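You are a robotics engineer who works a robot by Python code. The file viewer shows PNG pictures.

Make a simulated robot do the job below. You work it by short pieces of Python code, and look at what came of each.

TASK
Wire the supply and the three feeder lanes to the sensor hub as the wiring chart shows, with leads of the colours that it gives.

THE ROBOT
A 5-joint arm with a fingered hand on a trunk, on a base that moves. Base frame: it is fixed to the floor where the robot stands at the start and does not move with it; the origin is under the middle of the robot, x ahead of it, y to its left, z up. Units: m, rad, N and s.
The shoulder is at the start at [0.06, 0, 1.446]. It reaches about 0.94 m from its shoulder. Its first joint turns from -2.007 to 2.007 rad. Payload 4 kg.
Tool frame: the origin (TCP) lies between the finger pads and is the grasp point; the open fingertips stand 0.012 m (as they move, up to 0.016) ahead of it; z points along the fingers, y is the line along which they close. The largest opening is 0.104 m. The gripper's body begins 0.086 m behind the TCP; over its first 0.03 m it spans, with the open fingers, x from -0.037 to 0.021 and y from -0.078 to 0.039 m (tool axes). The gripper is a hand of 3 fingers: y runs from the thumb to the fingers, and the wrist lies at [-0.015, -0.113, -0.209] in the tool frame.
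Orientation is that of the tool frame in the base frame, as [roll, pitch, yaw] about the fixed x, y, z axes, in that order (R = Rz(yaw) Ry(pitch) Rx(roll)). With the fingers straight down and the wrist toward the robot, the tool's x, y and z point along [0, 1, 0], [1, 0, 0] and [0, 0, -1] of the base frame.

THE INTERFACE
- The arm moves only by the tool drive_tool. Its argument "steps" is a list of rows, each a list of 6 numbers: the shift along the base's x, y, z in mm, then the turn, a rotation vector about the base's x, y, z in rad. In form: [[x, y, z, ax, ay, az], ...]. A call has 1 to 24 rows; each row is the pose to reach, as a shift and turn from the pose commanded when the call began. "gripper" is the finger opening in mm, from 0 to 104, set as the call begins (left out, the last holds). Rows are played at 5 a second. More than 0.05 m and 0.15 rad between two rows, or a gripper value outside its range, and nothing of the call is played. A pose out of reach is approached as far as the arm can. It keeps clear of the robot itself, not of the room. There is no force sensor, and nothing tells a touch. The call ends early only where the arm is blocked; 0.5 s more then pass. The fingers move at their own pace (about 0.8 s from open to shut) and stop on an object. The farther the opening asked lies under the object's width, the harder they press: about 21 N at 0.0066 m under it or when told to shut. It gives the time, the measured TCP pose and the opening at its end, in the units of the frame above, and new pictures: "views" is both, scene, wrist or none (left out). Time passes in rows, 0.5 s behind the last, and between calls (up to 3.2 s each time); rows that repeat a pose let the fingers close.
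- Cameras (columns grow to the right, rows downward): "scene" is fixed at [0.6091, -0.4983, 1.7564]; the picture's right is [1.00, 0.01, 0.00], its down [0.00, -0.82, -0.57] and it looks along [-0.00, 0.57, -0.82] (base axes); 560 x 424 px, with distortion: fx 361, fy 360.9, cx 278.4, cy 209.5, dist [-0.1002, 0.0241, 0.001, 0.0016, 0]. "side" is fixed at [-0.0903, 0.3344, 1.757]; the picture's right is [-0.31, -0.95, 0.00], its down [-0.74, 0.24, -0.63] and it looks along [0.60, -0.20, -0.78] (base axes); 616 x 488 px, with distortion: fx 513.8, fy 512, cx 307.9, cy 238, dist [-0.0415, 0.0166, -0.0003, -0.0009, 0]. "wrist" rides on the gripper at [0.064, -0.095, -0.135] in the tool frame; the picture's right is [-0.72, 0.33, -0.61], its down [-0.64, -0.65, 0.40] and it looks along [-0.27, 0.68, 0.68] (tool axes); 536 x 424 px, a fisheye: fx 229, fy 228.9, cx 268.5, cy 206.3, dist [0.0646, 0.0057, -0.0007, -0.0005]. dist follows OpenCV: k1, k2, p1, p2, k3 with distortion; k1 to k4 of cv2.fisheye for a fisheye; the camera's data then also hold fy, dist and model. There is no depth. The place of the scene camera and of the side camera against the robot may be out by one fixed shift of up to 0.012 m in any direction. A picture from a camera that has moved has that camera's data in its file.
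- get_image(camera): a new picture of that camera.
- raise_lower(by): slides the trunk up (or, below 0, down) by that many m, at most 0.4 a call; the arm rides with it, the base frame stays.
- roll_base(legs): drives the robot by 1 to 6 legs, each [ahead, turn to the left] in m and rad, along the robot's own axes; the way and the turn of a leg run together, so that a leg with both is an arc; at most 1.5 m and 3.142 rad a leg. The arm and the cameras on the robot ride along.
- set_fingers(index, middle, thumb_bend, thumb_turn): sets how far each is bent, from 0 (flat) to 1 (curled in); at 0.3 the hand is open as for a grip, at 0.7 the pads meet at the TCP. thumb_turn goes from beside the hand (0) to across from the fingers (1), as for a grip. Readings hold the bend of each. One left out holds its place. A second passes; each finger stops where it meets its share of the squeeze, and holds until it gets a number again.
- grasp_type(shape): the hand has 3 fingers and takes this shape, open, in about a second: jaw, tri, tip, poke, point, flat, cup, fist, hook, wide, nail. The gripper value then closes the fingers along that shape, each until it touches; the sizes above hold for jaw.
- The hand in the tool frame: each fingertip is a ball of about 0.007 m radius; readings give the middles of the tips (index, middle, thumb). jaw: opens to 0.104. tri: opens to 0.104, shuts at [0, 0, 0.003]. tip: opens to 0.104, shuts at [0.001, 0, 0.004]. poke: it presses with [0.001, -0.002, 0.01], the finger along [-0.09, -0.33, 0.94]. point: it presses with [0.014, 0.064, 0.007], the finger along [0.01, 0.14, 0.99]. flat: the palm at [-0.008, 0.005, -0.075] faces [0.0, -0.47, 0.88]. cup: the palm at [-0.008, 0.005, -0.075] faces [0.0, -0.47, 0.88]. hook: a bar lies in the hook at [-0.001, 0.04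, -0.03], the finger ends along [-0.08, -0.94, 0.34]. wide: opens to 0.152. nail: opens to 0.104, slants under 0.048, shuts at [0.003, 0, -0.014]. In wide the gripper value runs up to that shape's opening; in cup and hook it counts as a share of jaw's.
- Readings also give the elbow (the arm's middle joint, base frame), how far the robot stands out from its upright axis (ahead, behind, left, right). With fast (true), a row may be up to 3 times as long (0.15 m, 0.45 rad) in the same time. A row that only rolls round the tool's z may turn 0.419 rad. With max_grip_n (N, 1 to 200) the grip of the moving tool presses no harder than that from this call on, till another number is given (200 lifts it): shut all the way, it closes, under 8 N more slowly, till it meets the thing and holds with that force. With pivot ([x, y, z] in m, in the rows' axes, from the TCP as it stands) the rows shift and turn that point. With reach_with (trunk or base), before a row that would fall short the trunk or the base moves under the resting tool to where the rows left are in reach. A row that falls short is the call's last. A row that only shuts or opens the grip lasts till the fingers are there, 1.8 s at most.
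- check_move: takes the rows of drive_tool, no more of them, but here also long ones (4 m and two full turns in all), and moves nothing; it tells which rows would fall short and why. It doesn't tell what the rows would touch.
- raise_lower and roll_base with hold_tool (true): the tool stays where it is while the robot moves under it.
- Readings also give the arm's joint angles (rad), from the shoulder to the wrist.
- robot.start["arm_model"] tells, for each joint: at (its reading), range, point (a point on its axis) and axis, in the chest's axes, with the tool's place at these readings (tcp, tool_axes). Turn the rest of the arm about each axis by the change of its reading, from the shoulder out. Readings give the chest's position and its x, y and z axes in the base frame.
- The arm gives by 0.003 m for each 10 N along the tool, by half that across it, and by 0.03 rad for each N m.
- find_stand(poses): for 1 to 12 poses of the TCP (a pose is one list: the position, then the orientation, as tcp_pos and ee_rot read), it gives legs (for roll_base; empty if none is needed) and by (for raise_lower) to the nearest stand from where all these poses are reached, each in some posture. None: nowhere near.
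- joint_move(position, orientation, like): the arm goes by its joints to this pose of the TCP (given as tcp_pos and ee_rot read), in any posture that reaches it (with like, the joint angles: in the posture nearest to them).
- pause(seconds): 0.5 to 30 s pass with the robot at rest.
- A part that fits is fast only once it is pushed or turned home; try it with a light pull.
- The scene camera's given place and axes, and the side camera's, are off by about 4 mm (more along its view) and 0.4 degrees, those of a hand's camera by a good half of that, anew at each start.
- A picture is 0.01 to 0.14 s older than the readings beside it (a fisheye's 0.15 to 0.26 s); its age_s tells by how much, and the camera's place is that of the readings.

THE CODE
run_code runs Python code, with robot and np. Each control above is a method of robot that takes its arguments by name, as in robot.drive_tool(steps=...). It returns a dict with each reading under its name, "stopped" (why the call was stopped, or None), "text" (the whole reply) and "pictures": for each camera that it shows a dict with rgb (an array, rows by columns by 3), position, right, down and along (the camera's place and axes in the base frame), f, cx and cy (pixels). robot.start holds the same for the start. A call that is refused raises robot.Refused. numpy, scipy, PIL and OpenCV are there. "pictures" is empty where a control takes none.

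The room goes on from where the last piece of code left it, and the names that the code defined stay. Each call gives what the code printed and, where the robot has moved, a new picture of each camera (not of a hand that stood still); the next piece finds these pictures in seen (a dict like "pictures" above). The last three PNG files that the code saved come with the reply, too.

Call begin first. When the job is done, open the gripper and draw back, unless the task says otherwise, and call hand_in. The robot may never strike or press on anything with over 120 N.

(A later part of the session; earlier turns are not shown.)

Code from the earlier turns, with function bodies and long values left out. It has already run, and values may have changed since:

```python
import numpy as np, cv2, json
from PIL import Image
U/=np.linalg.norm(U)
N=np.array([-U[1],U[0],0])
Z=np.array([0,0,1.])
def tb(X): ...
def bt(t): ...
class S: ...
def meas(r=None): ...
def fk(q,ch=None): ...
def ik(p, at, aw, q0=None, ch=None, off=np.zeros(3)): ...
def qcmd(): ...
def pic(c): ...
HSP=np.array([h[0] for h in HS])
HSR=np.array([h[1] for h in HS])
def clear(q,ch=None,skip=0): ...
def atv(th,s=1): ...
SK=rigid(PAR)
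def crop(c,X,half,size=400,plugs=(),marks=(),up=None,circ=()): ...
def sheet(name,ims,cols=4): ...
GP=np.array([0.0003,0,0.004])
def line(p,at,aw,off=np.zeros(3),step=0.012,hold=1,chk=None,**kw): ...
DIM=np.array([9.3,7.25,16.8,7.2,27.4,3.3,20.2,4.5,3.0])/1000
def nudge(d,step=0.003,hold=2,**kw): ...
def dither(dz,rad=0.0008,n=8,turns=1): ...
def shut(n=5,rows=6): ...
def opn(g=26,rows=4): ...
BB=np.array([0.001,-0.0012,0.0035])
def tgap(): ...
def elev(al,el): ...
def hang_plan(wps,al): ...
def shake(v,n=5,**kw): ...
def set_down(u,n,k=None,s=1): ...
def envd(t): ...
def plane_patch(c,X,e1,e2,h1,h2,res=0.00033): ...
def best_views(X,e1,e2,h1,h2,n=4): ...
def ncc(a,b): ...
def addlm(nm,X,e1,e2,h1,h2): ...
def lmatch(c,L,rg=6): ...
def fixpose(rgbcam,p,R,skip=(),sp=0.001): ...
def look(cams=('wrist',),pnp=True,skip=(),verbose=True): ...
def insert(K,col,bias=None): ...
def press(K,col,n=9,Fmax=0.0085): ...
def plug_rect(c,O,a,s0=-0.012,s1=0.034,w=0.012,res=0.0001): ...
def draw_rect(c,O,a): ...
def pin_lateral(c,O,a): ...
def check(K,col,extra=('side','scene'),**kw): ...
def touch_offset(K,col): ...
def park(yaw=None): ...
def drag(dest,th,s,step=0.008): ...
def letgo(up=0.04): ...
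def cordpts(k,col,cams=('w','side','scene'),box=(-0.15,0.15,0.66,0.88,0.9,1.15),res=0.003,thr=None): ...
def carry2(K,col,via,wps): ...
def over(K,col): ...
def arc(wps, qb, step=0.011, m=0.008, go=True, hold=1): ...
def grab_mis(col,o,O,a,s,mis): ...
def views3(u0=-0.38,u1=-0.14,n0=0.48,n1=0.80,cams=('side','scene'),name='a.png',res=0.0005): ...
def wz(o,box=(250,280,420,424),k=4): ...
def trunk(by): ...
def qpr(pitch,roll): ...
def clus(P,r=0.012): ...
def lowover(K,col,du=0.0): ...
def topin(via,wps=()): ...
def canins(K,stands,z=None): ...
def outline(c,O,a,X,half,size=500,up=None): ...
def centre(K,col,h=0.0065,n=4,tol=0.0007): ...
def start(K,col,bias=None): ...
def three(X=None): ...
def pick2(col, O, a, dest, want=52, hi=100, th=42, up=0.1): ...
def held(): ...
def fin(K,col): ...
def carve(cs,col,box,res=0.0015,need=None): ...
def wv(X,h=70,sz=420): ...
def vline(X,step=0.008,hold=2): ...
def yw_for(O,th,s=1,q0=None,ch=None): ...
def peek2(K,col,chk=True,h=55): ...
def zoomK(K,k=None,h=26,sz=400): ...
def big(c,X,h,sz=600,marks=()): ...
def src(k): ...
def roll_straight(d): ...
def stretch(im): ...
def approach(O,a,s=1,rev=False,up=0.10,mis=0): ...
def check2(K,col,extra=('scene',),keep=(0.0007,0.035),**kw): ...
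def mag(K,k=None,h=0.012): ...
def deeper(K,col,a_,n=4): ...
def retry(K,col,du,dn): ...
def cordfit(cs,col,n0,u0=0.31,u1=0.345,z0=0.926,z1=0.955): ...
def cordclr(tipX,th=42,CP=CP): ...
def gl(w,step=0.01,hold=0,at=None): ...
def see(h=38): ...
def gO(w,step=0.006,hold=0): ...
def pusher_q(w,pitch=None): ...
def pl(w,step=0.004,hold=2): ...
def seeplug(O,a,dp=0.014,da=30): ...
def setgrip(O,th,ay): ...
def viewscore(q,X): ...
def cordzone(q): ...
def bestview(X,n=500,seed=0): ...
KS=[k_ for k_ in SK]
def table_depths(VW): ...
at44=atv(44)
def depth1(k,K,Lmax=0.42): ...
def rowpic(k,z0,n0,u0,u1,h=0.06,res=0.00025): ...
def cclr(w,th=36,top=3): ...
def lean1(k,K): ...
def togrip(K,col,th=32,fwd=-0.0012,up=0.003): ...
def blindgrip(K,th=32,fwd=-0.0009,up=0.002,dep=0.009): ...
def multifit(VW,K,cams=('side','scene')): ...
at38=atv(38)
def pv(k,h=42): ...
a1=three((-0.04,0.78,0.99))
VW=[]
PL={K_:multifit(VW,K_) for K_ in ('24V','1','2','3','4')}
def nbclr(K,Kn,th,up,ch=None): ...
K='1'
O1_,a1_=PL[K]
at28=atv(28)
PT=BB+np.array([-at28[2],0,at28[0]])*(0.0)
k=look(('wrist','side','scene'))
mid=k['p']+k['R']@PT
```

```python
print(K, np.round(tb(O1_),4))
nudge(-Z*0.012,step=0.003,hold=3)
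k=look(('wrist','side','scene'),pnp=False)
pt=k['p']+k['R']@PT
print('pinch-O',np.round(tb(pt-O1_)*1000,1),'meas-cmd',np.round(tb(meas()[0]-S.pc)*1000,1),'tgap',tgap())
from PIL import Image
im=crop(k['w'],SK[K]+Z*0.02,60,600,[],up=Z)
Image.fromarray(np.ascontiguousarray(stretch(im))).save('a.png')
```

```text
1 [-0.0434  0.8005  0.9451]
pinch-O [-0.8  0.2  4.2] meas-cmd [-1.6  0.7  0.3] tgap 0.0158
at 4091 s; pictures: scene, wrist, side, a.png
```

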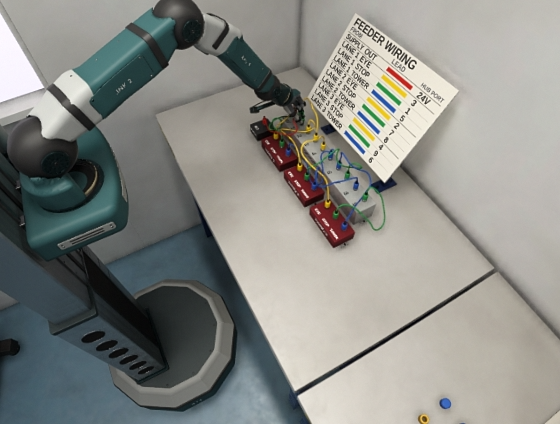

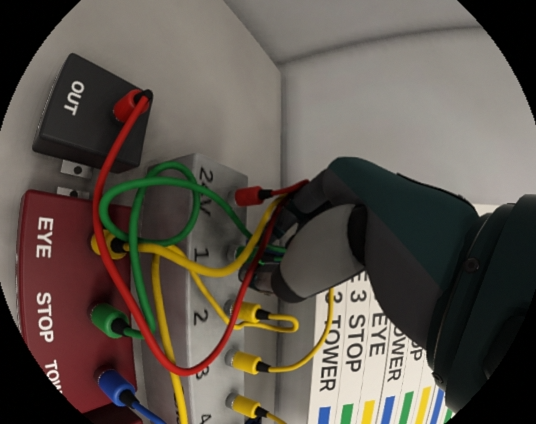

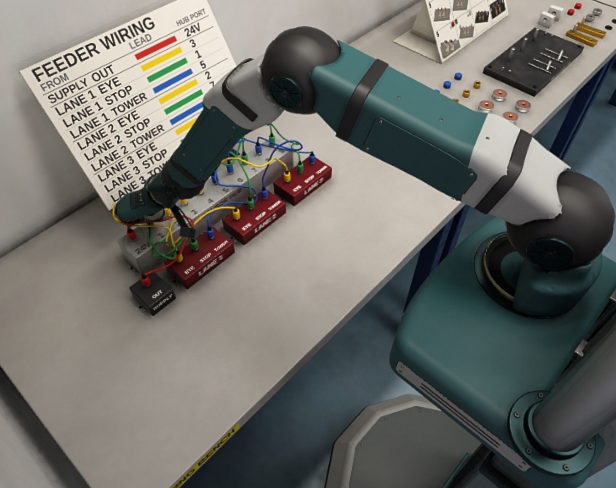

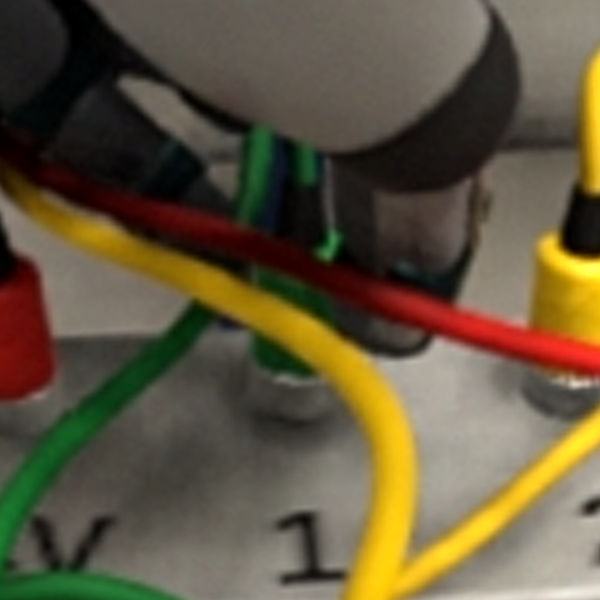

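```python
S.e0=meas()[0]-S.pc
shut(8,4); print('tgap',tgap(),'meas-cmd',np.round(tb(meas()[0]-S.pc)*1000,1))
k=look(('wrist','side','scene'),pnp=False)
pt=k['p']+k['R']@PT
print('pinch-O',np.round(tb(pt-O1_)*1000,1), np.round(np.array(S.r['fingertips']),4))
im=crop(k['w'],SK[K]+Z*0.02,60,600,[],up=Z)
Image.fromarray(np.ascontiguousarray(stretch(im))).save('a.png')
if tgap()<0: opn(19,3)
```

```text
shut gap 0.0061
tgap 0.009300000000000001 meas-cmd [-2.3  0.6 -0.1]
pinch-O [-1.2  0.   3.9] [[ 0.0014  0.0109  0.0047]
 [-0.008  -0.0037 -0.0574]
 [ 0.0005 -0.0129  0.0031]]
at 4093 s; pictures: scene, wrist, side, a.png
```

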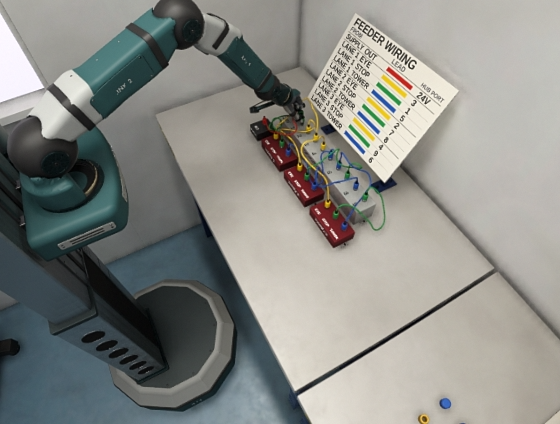

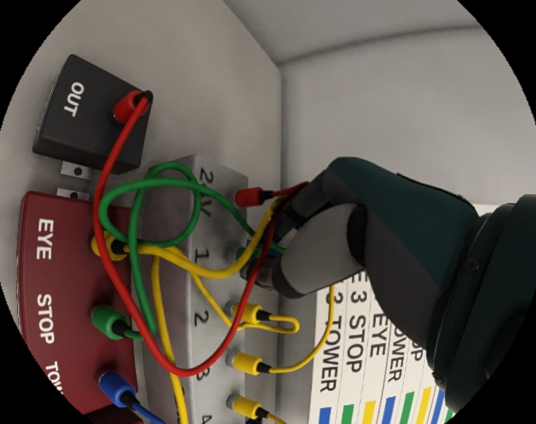

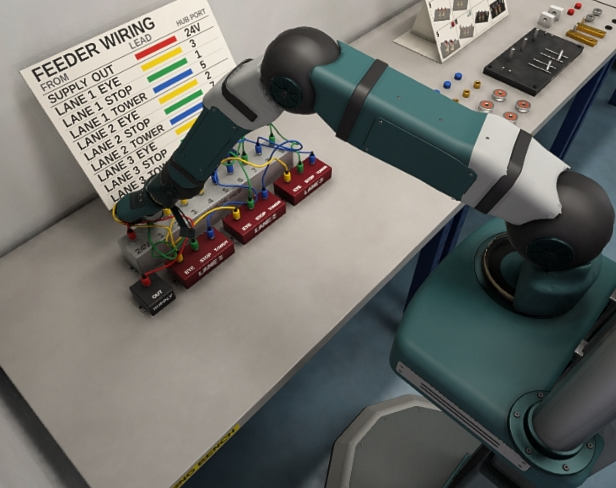

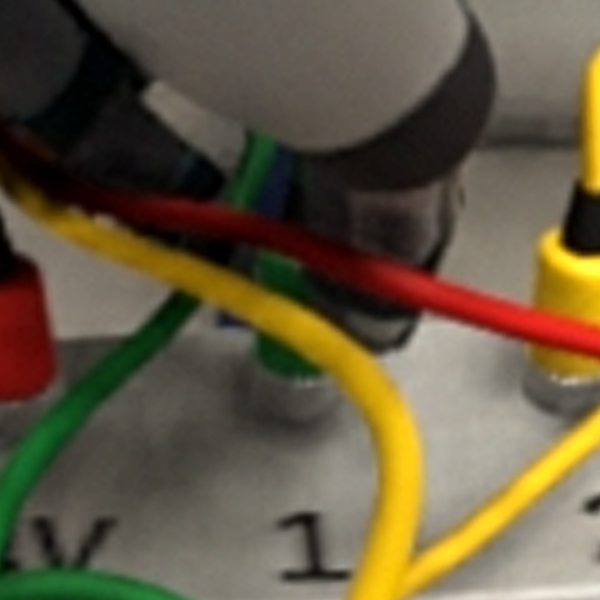

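```python
nudge(-N*0.0018+U*0.0004,step=0.001,hold=2)
shut(16,4); print('tgap',tgap(),'meas-cmd',np.round(tb(meas()[0]-S.pc)*1000,1))
S.loaded=True; S.ims=[]
for i in range(3):
    dither(0.0015,0.0006)
    print(i,'meas-cmd',np.round(tb(meas()[0]-S.pc)*1000,1),'tgap %.1f'%(tgap()*1000),'pinch z-O %.1f'%(((meas()[0]+meas()[1]@PT)-O1_)[2]*1000))
    if tgap()<0.003: break
k=look(('wrist','side','scene'),pnp=False)
im=crop(k['w'],SK[K]+Z*0.02,60,600,[],up=Z)
Image.fromarray(np.ascontiguousarray(stretch(im))).save('a.png')
```

```text
shut gap 0.0042
tgap 0.007899999999999999 meas-cmd [0.5 0.1 0.9]
0 meas-cmd [-1.  -0.4  0.7] tgap 8.4 pinch z-O 3.2
1 meas-cmd [0.5 0.2 2.7] tgap 8.4 pinch z-O 3.7
2 meas-cmd [-0.5  1.2  3.2] tgap 8.4 pinch z-O 2.7
at 4102 s; pictures: scene, wrist, side, a.png
```

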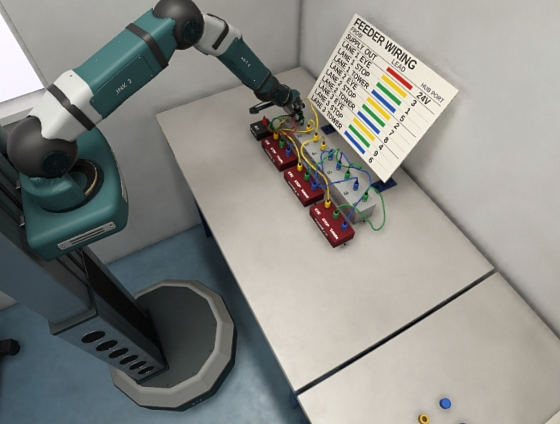

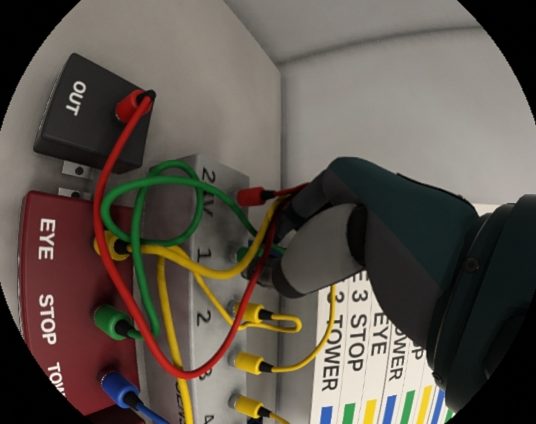

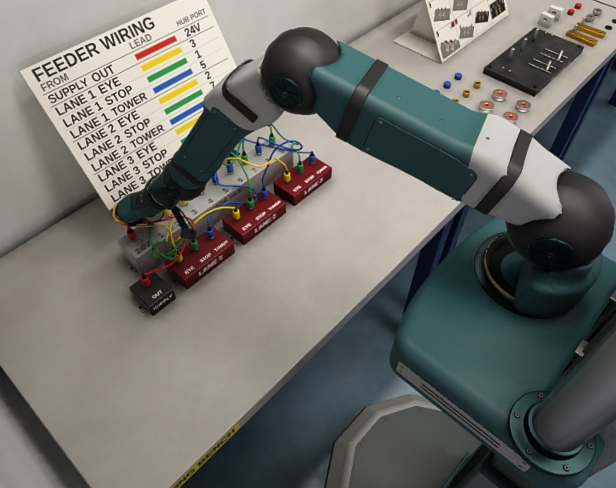

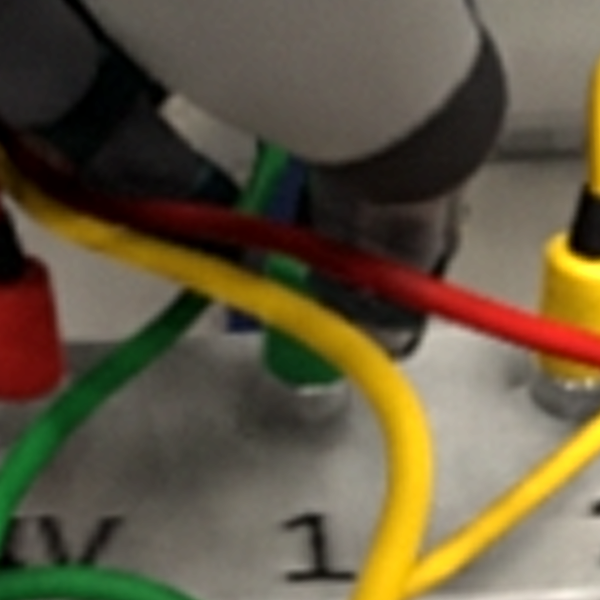

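```python
for i in range(1):
    dither(0.0015,0.0005)
    print(i,'meas-cmd',np.round(tb(meas()[0]-S.pc)*1000,1),'tgap %.1f'%(tgap()*1000),'pinch z-O %.1f'%(((meas()[0]+meas()[1]@PT)-O1_)[2]*1000))
k=look(('wrist',),pnp=False); ims=[np.ascontiguousarray(stretch(crop(k['w'],SK[K]+Z*0.02,60,450,[],up=Z)))]
g=(meas()[0]-S.pc)[2]
S.loaded=False; nudge(Z*min(0.0035,max(0,g-0.0008)))
print('meas-cmd',np.round(tb(meas()[0]-S.pc)*1000,1))
opn(19,3)
print('meas-cmd',np.round(tb(meas()[0]-S.pc)*1000,1))
k=look(('wrist',),pnp=False); ims.append(np.ascontiguousarray(stretch(crop(k['w'],SK[K]+Z*0.02,60,450,[],up=Z))))
nudge(Z*0.02,step=0.004)
k=look(('wrist',),pnp=False); ims.append(np.ascontiguousarray(stretch(crop(k['w'],SK[K]+Z*0.02,60,450,[],up=Z))))
print('meas-cmd',np.round(tb(meas()[0]-S.pc)*1000,1), np.round(tb(S.pc+S.Rc@PT),4))
Image.fromarray(np.hstack(ims)).save('a.png')
```

```text
0 meas-cmd [-1.3  0.7  4.8] tgap 7.4 pinch z-O 2.8
meas-cmd [-1.2  0.8  1.1]
meas-cmd [-1.5 -0.4  0.6]
meas-cmd [-1.1  1.   0.7] [-0.0427  0.7984  0.9666]
at 4110 s; pictures: scene, wrist, side, a.png
```

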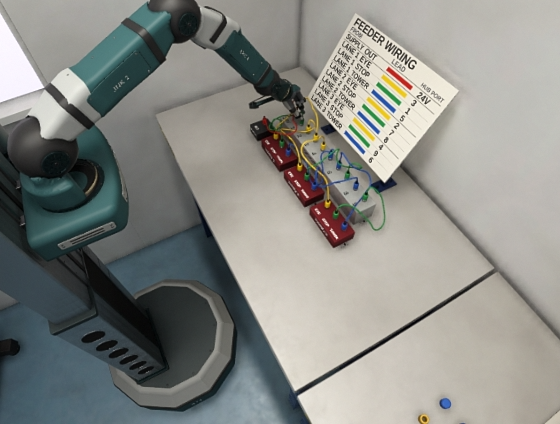

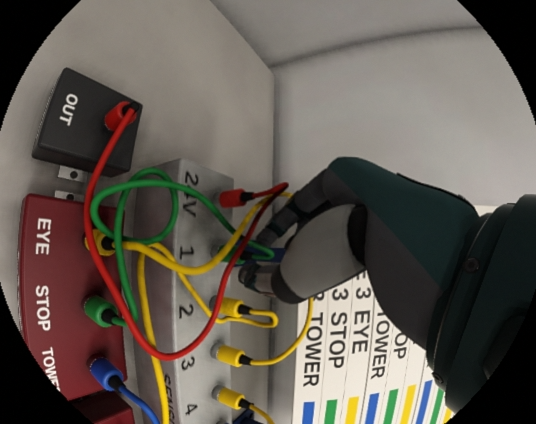

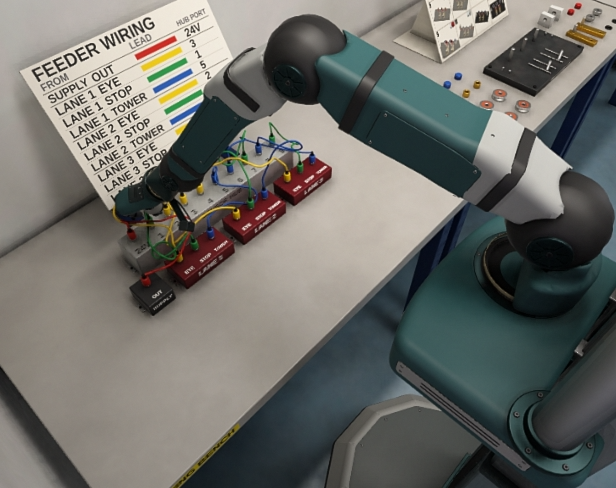

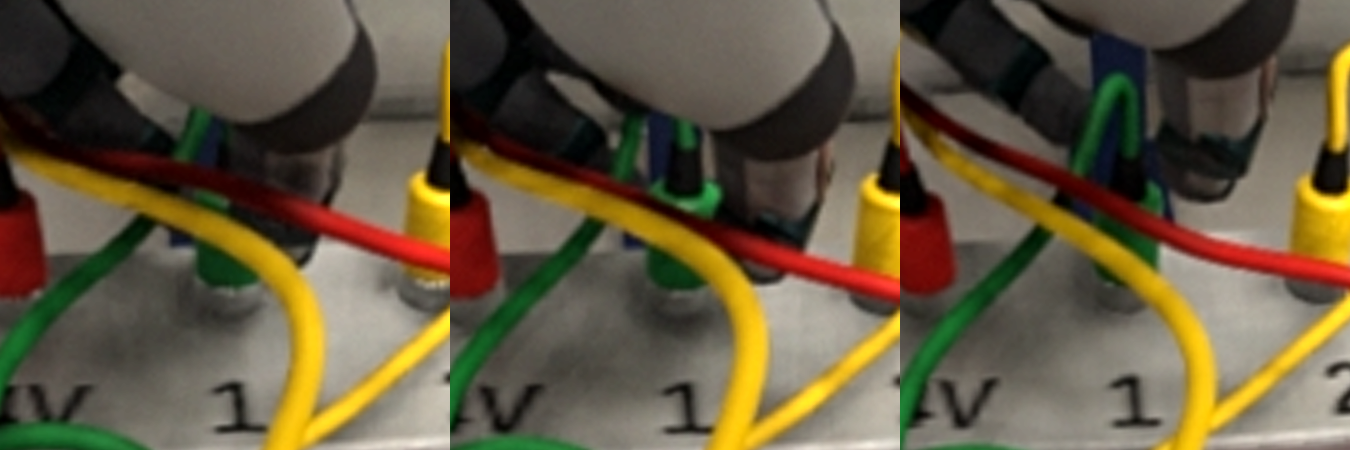

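```python
ims=[]
for w in [(-0.042,0.797,0.985),(-0.042,0.797,1.0)]:
    line(bt(np.array(w)),at28,-Z,PT,0.006)
    k=look(('wrist',),pnp=False); ims.append(np.ascontiguousarray(stretch(crop(k['w'],SK[K]+Z*0.04,90,550,[],up=Z))))
    print('meas-cmd',np.round(tb(meas()[0]-S.pc)*1000,1))
Image.fromarray(np.hstack(ims)).save('a.png')
```

```text
meas-cmd [-0.9 -0.  -1. ]
meas-cmd [-0.9 -0.8 -1.5]
at 4113 s; pictures: scene, wrist, side, a.png
```

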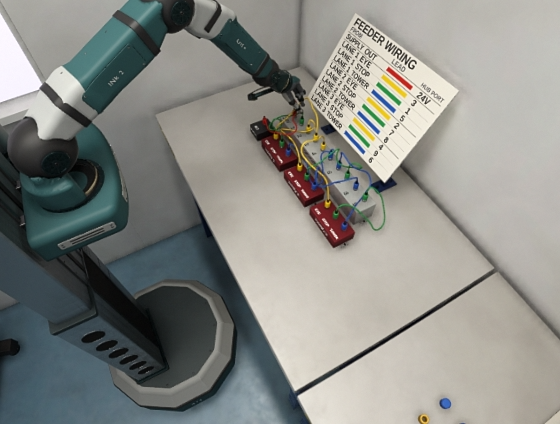

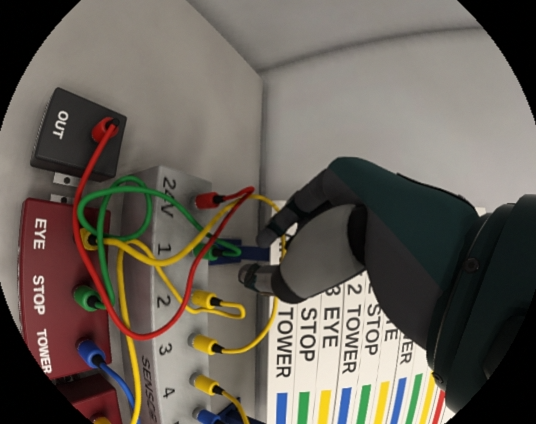

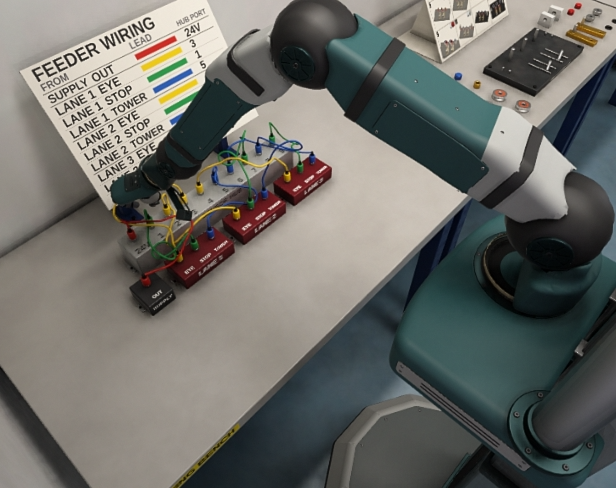

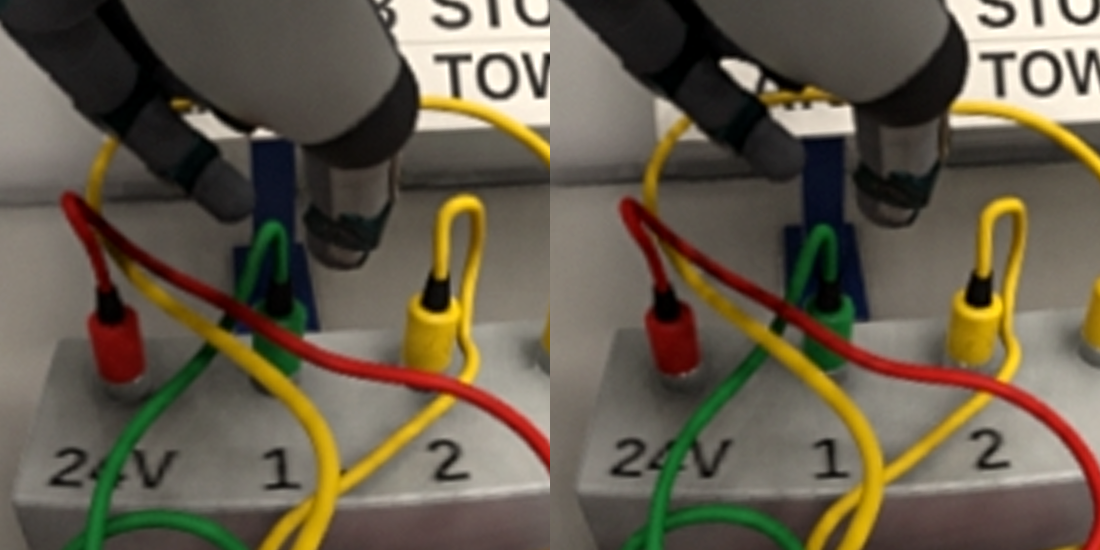

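```python
line(bt(np.array((-0.02,0.79,1.004))),at28,-Z,PT,0.006)
line(bt(np.array((0.02,0.768,1.012))),at38,-Z,PT,0.006)
k=look(('wrist',),pnp=False); im0=k['w']['rgb']
line(bt(np.array((0.055,0.75,1.008))),at38,-Z,PT,0.006)
S.K=None; VW=[]
for w in [(0.07,0.745,0.99),(0.11,0.73,0.985)]:
    line(bt(np.array(w)),at44,-Z,GP,0.008,hold=3)
    VW.append(look(('wrist','side','scene')))
for K_ in ['24V','1','2','3','4']:
    try: multifit(VW,K_)
    except Exception as e: print(K_,e)
table_depths(VW)
Image.fromarray(np.hstack([im0]+[k['w']['rgb'] for k in VW])).save('a.png')
```

```text
pnp 15 bad [] true-cmd [-0.4  0.3  0.5]
pnp 15 bad ['f2S-18'] true-cmd [-0.   0.8 -0.5]
24V dep 9.7 lean [-2.1 -1.7] O off [-0.8 -0.5 17.7] {'rms': 0.24, 'n': [52, 53, 59, 50], 'sd': array([0.09, 0.12, 0.12])}
1 dep 9.5 lean [2.8 0. ] O off [ 0.7  0.3 17.9] {'rms': 0.24, 'n': [54, 56, 49, 54], 'sd': array([0.12, 0.15, 0.14])}
2 dep 9.5 lean [-0.3 -2.7] O off [ 0.1 -0.4 17.9] {'rms': 0.35, 'n': [54, 52, 58, 61], 'sd': array([0.13, 0.12, 0.13])}
3 dep 9.4 lean [ 0.1 -0.8] O off [ 0.1  0.4 18. ] {'rms': 0.28, 'n': [64, 64, 62, 61], 'sd': array([0.14, 0.09, 0.12])}
4 dep 9.4 lean [ 0.2 -2. ] O off [ 0.1 -0.3 18. ] {'rms': 0.26, 'n': [58, 60, 38, 60], 'sd': array([0.17, 0.08, 0.13])}
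 24V median 9.7  9.9 9.5
   1 median 9.5  9.5 9.6
   2 median 9.7  9.7 9.7
   3 median 9.2  9.2
   4 median 9.6  9.6
   5 median 9.8  9.8
   6 median 10.1  10.2 10.0
   7 median 10.1  10.1 10.2
   8 median 9.9  9.9 9.9
   9 median 10.1  10.1
  1E median 10.0  10.0 10.1
  1S median 9.2  9.1 9.2
  1T median 9.3  9.2 9.4
  2E median 10.2  10.2 10.1
  2S median 9.7  9.6 9.7
  2T median 9.6  9.7 9.6
  3E median 10.6  10.6
   S median 9.5  9.5
at 4123 s; pictures: scene, wrist, side, a.png
```

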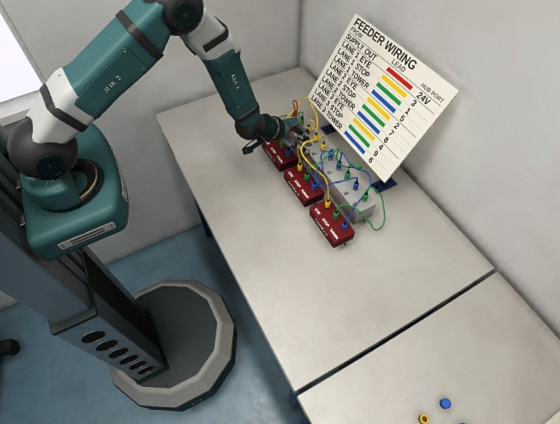

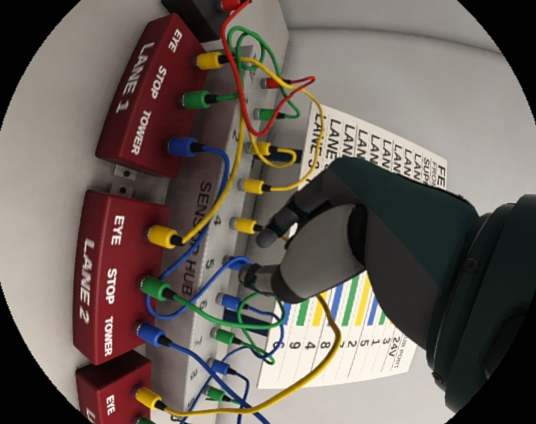

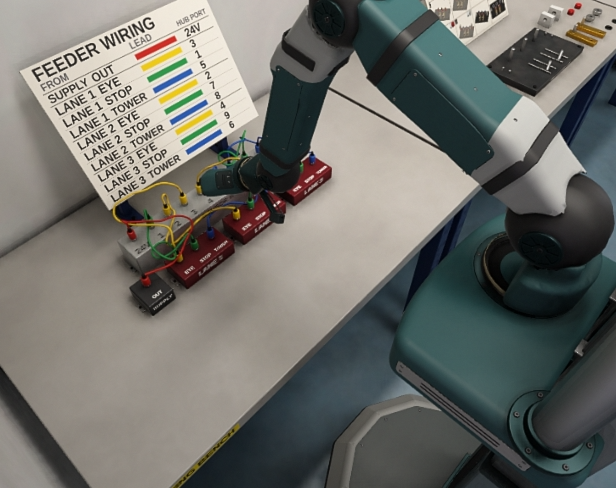

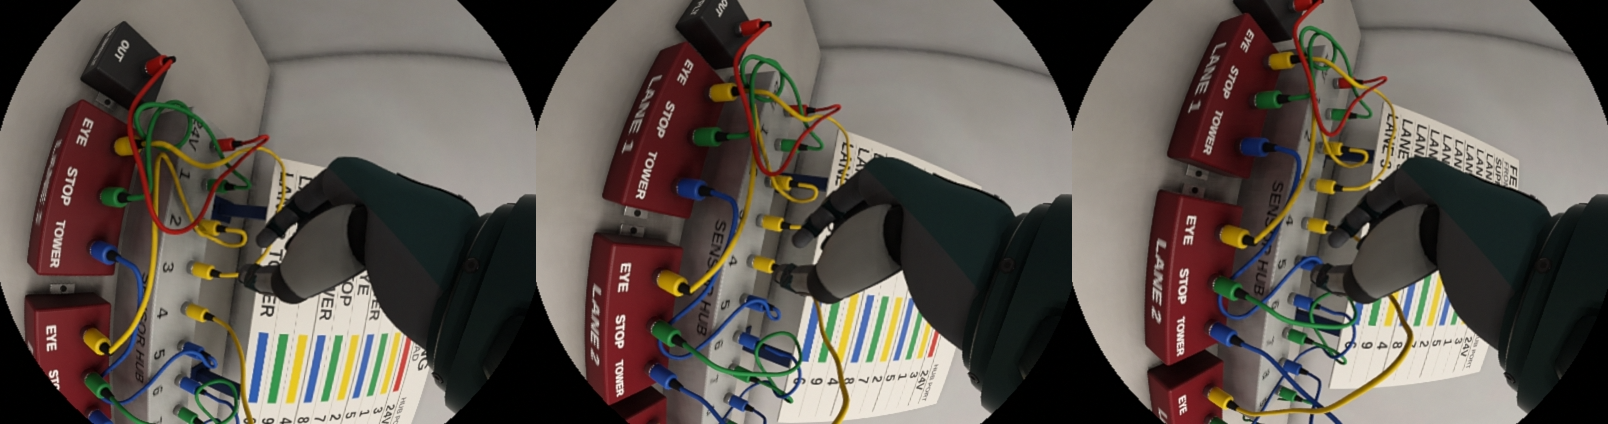

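```python
for w in [(0.105,0.66,0.99),(0.11,0.60,1.01)]:
    line(bt(np.array(w)),at44,-Z,GP,0.008,hold=1)
k=look(('wrist','side','scene'))
print(np.round(tb(S.pc),4), {K_:np.round(tb(SK[K_]),3).tolist() for K_ in KS})
```

```text
pnp 13 bad [] true-cmd [-0.2  0.6  0.3]
[0.1084 0.598  1.0131] {'24V': [-0.089, 0.799, 0.926], '1': [-0.044, 0.799, 0.926], '2': [0.001, 0.799, 0.926], '3': [0.046, 0.799, 0.926], '4': [0.091, 0.798, 0.926], '5': [0.136, 0.798, 0.926], '6': [0.181, 0.798, 0.926], '7': [0.226, 0.798, 0.926], '8': [0.271, 0.798, 0.926], '9': [0.316, 0.798, 0.926], '1E': [-0.049, 0.704, 0.898], '1S': [-0.006, 0.704, 0.898], '1T': [0.037, 0.704, 0.898], '2E': [0.111, 0.703, 0.898], '2S': [0.153, 0.703, 0.898], '2T': [0.196, 0.703, 0.898], '3E': [0.27, 0.703, 0.898], '3S': [0.313, 0.703, 0.898], '3T': [0.356, 0.703, 0.898], 'S': [-0.131, 0.704, 0.898]}
at 4128 s; pictures: scene, wrist, side
```

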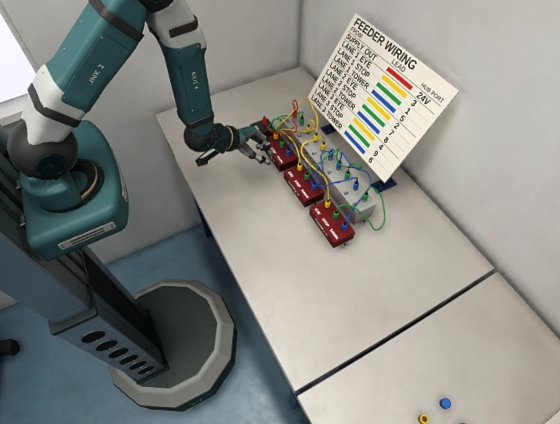

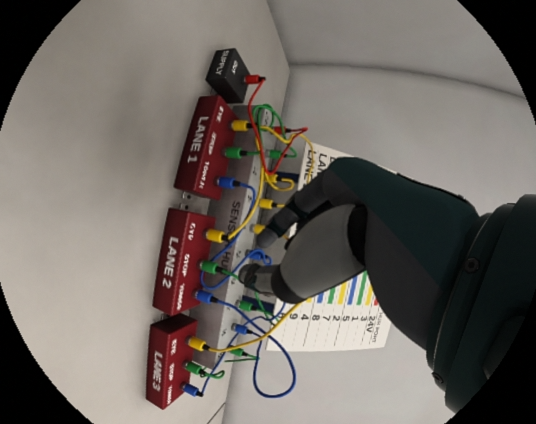

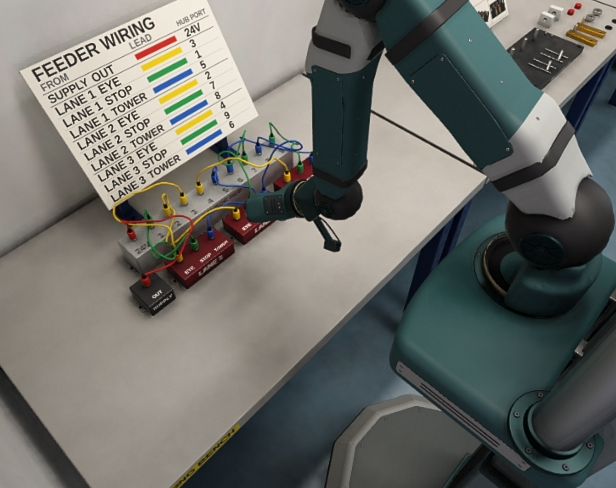

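```python
ws=[(0.11,0.595,0.945),(0.03,0.595,0.945),(-0.04,0.595,0.945),(0.19,0.595,0.945),(0.27,0.595,0.945),(0.33,0.595,0.945)]
q=qcmd()
for w in ws:
    q,e=ik(bt(np.array(w)),at44,-Z,q,None,GP); print(w,round(e,5),np.round(q,2),clear(q,None,3))
```

```text
(0.11, 0.595, 0.945) 0.0 [-0.14  1.01  2.29 -1.12 -1.01] (0.0873, 'lanes', 5)
(0.03, 0.595, 0.945) 0.0 [-0.3   1.01  2.25 -1.08 -1.01] (0.09, 'lanes', 5)
(-0.04, 0.595, 0.945) 0.0 [-0.43  1.01  2.19 -1.02 -1.01] (0.0905, 'table', 3)
(0.19, 0.595, 0.945) 0.0 [ 0.04  1.01  2.29 -1.11 -1.01] (0.0847, 'lanes', 4)
(0.27, 0.595, 0.945) 0.0 [ 0.2   1.01  2.25 -1.07 -1.01] (0.0804, 'lanes', 4)
(0.33, 0.595, 0.945) 0.0 [ 0.32  1.01  2.2  -1.02 -1.01] (0.0777, 'lanes', 4)
at 4128 s; pictures: none, as the robot has not moved
```

```python
VW2=[]
for w in ws:
    line(bt(np.array(w)),at44,-Z,GP,0.012,hold=4)
    VW2.append(look(('wrist',)))
table_depths(VW2)
ims=[rowpic(VW2[2],0.898,0.704,-0.16,0.06),rowpic(VW2[0],0.898,0.704,0.01,0.23),rowpic(VW2[4],0.898,0.704,0.17,0.39)]
w_=min(i.shape[1] for i in ims)
Image.fromarray(np.vstack([i[:,:w_] for i in ims])).save('a.png')
ims=[rowpic(VW2[2],0.926,0.799,-0.12,0.10),rowpic(VW2[3],0.926,0.799,0.01,0.23),rowpic(VW2[5],0.926,0.799,0.12,0.34)]
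w_=min(i.shape[1] for i in ims)
Image.fromarray(np.vstack([i[:,:w_] for i in ims])).save('b.png')
```

```text
pnp 14 bad [] true-cmd [ 0.1 -0.  -0.2]
pnp 11 bad [] true-cmd [-0.4  1.   0.5]
pnp 8 bad ['tS'] true-cmd [ 0.3  0.8 -0.3]
pnp 16 bad ['t3'] true-cmd [-0.2  0.   0.6]
pnp 9 bad [] true-cmd [ 0.4 -0.1 -0.2]
pnp 11 bad ['t5'] true-cmd [1.3 0.1 0.6]
 24V median 8.9  8.9
   1 median 9.5  9.7 9.4
   2 median 9.6  9.2 9.9
   3 median 9.1  9.1 9.4 9.1
   4 median 9.3  11.1 9.3 9.3
   5 median 9.4  9.4 9.2 9.5 9.7
   6 median 9.8  9.8 9.5 9.9
   7 median 10.1  10.1
   8 median 10.0  10.0
  1E median 9.8  10.0 9.7
  1S median 9.4  9.5 9.3
  1T median 10.0  10.2 10.1 9.9 9.7
  2E median 9.7  9.7 9.7 9.7 9.7 9.8
  2S median 10.0  10.0 9.9 10.1
  2T median 9.7  10.0 9.5 9.7
  3E median 9.9  10.0 9.9
  3S median 10.2  10.3 10.0
  3T median 10.0  10.2 9.9
   S median 9.5  9.3 9.8
at 4147 s; pictures: scene, wrist, side, a.png, b.png
```

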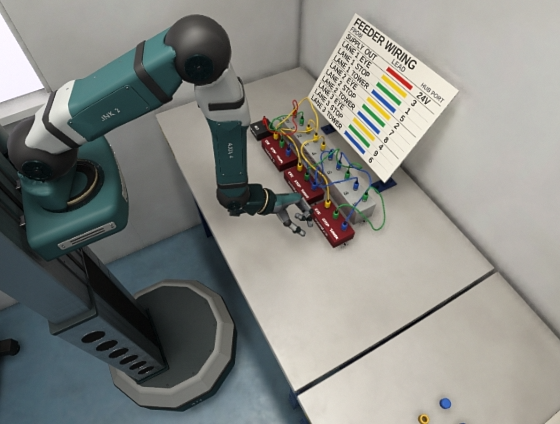

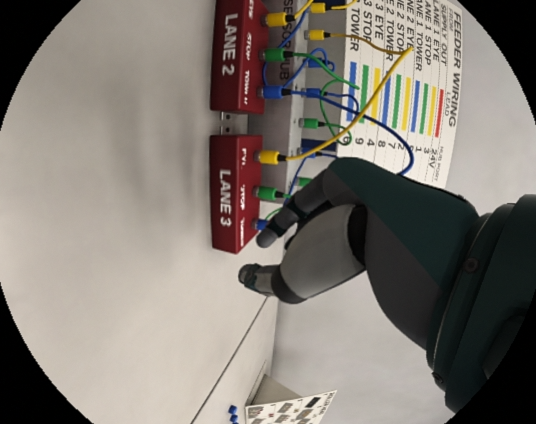

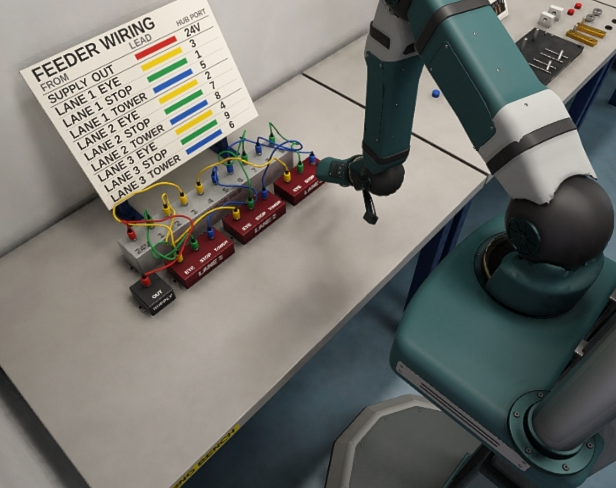

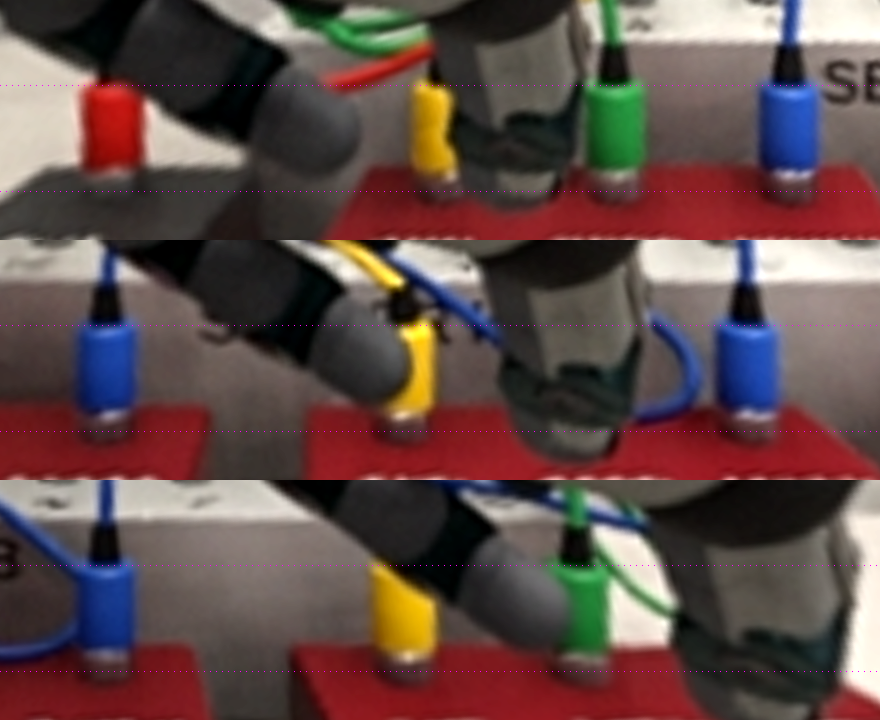

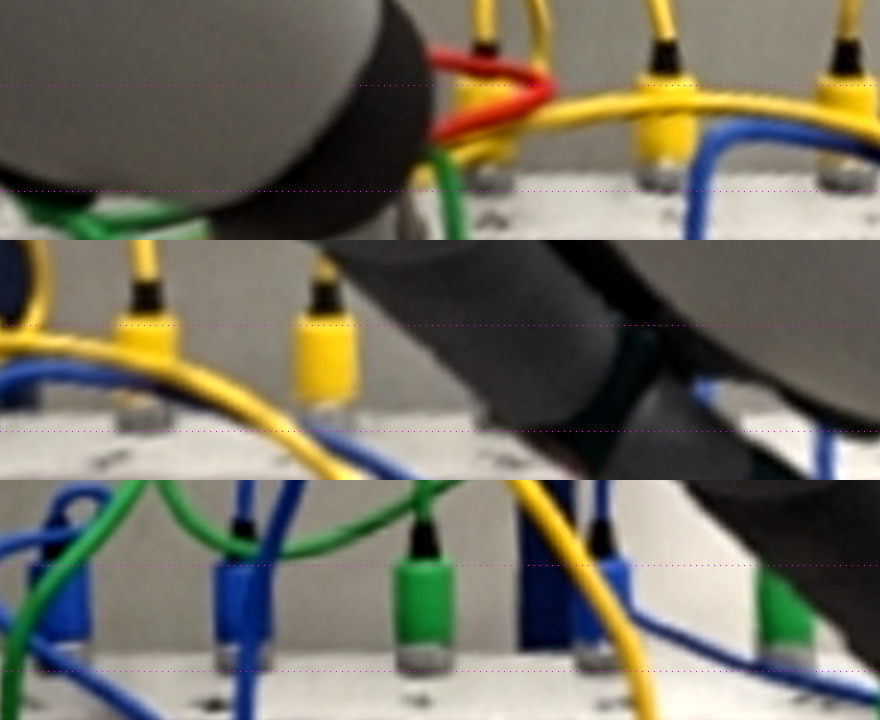

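```python
line(bt(np.array((0.30,0.55,1.03))),at44,-Z,GP,0.012,hold=1)
opn(60,5)
print(np.round(qcmd(),2))
k=look(('wrist','side','scene'))
```

```text
[ 0.29  0.71  2.48 -1.01 -1.01]
pnp 10 bad ['f3S+18'] true-cmd [-0.  -0.9  0.4]
at 4151 s; pictures: scene, wrist, side
```

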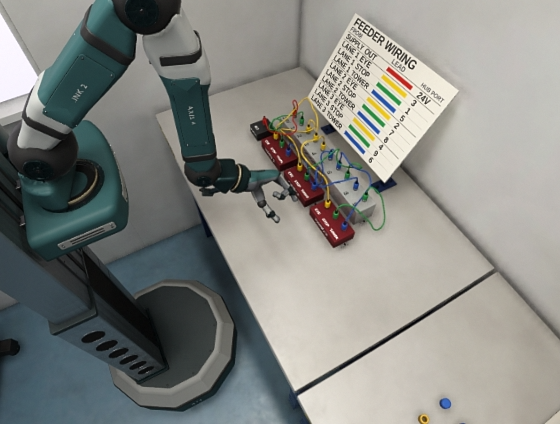

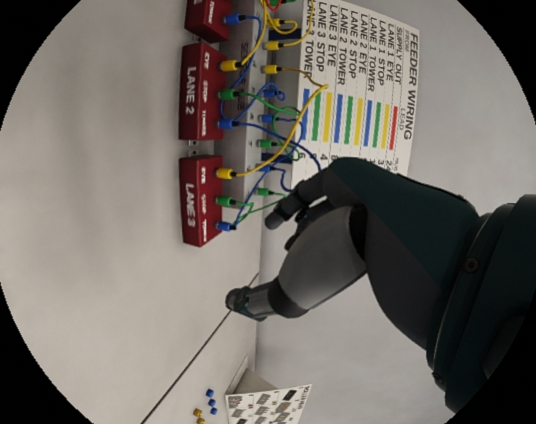

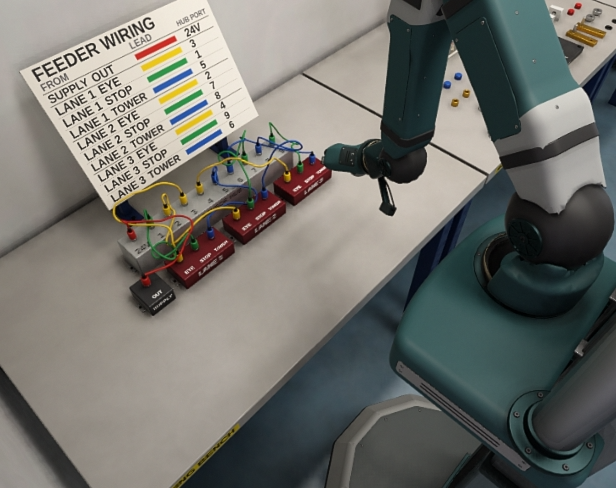

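```python
park()
print(np.round(tb(S.pc),3), clear(qcmd(),None,2))
a0=pic('side')['rgb'].astype(np.float32); 
S.r=robot.pause(seconds=20)
sd=np.mean([pic('side')['rgb'].astype(np.float32) for _ in range(4)],0)
sc=np.mean([pic('scene')['rgb'].astype(np.float32) for _ in range(4)],0)
d=cv2.GaussianBlur(np.abs(sd-a0).mean(2),(0,0),1.2); print('max change over the board',d[110:320,100:340].max(), 'bare table',d[350:420,100:250].max())
Image.fromarray(cv2.resize(sd[0:325,15:345].astype(np.uint8),None,fx=4,fy=4,interpolation=cv2.INTER_CUBIC)).save('a.png')
Image.fromarray(cv2.resize(sc[10:255,240:465].astype(np.uint8),None,fx=5,fy=5,interpolation=cv2.INTER_CUBIC)).save('b.png')
print(S.r['finger_gap'])
```

```text
[0.331 0.66  1.096] (0.1687, 'plugs', 2)
max change over the board 23.630268 bare table 1.3809098
0.0609
at 4173 s; pictures: scene, wrist, side, a.png, b.png
```

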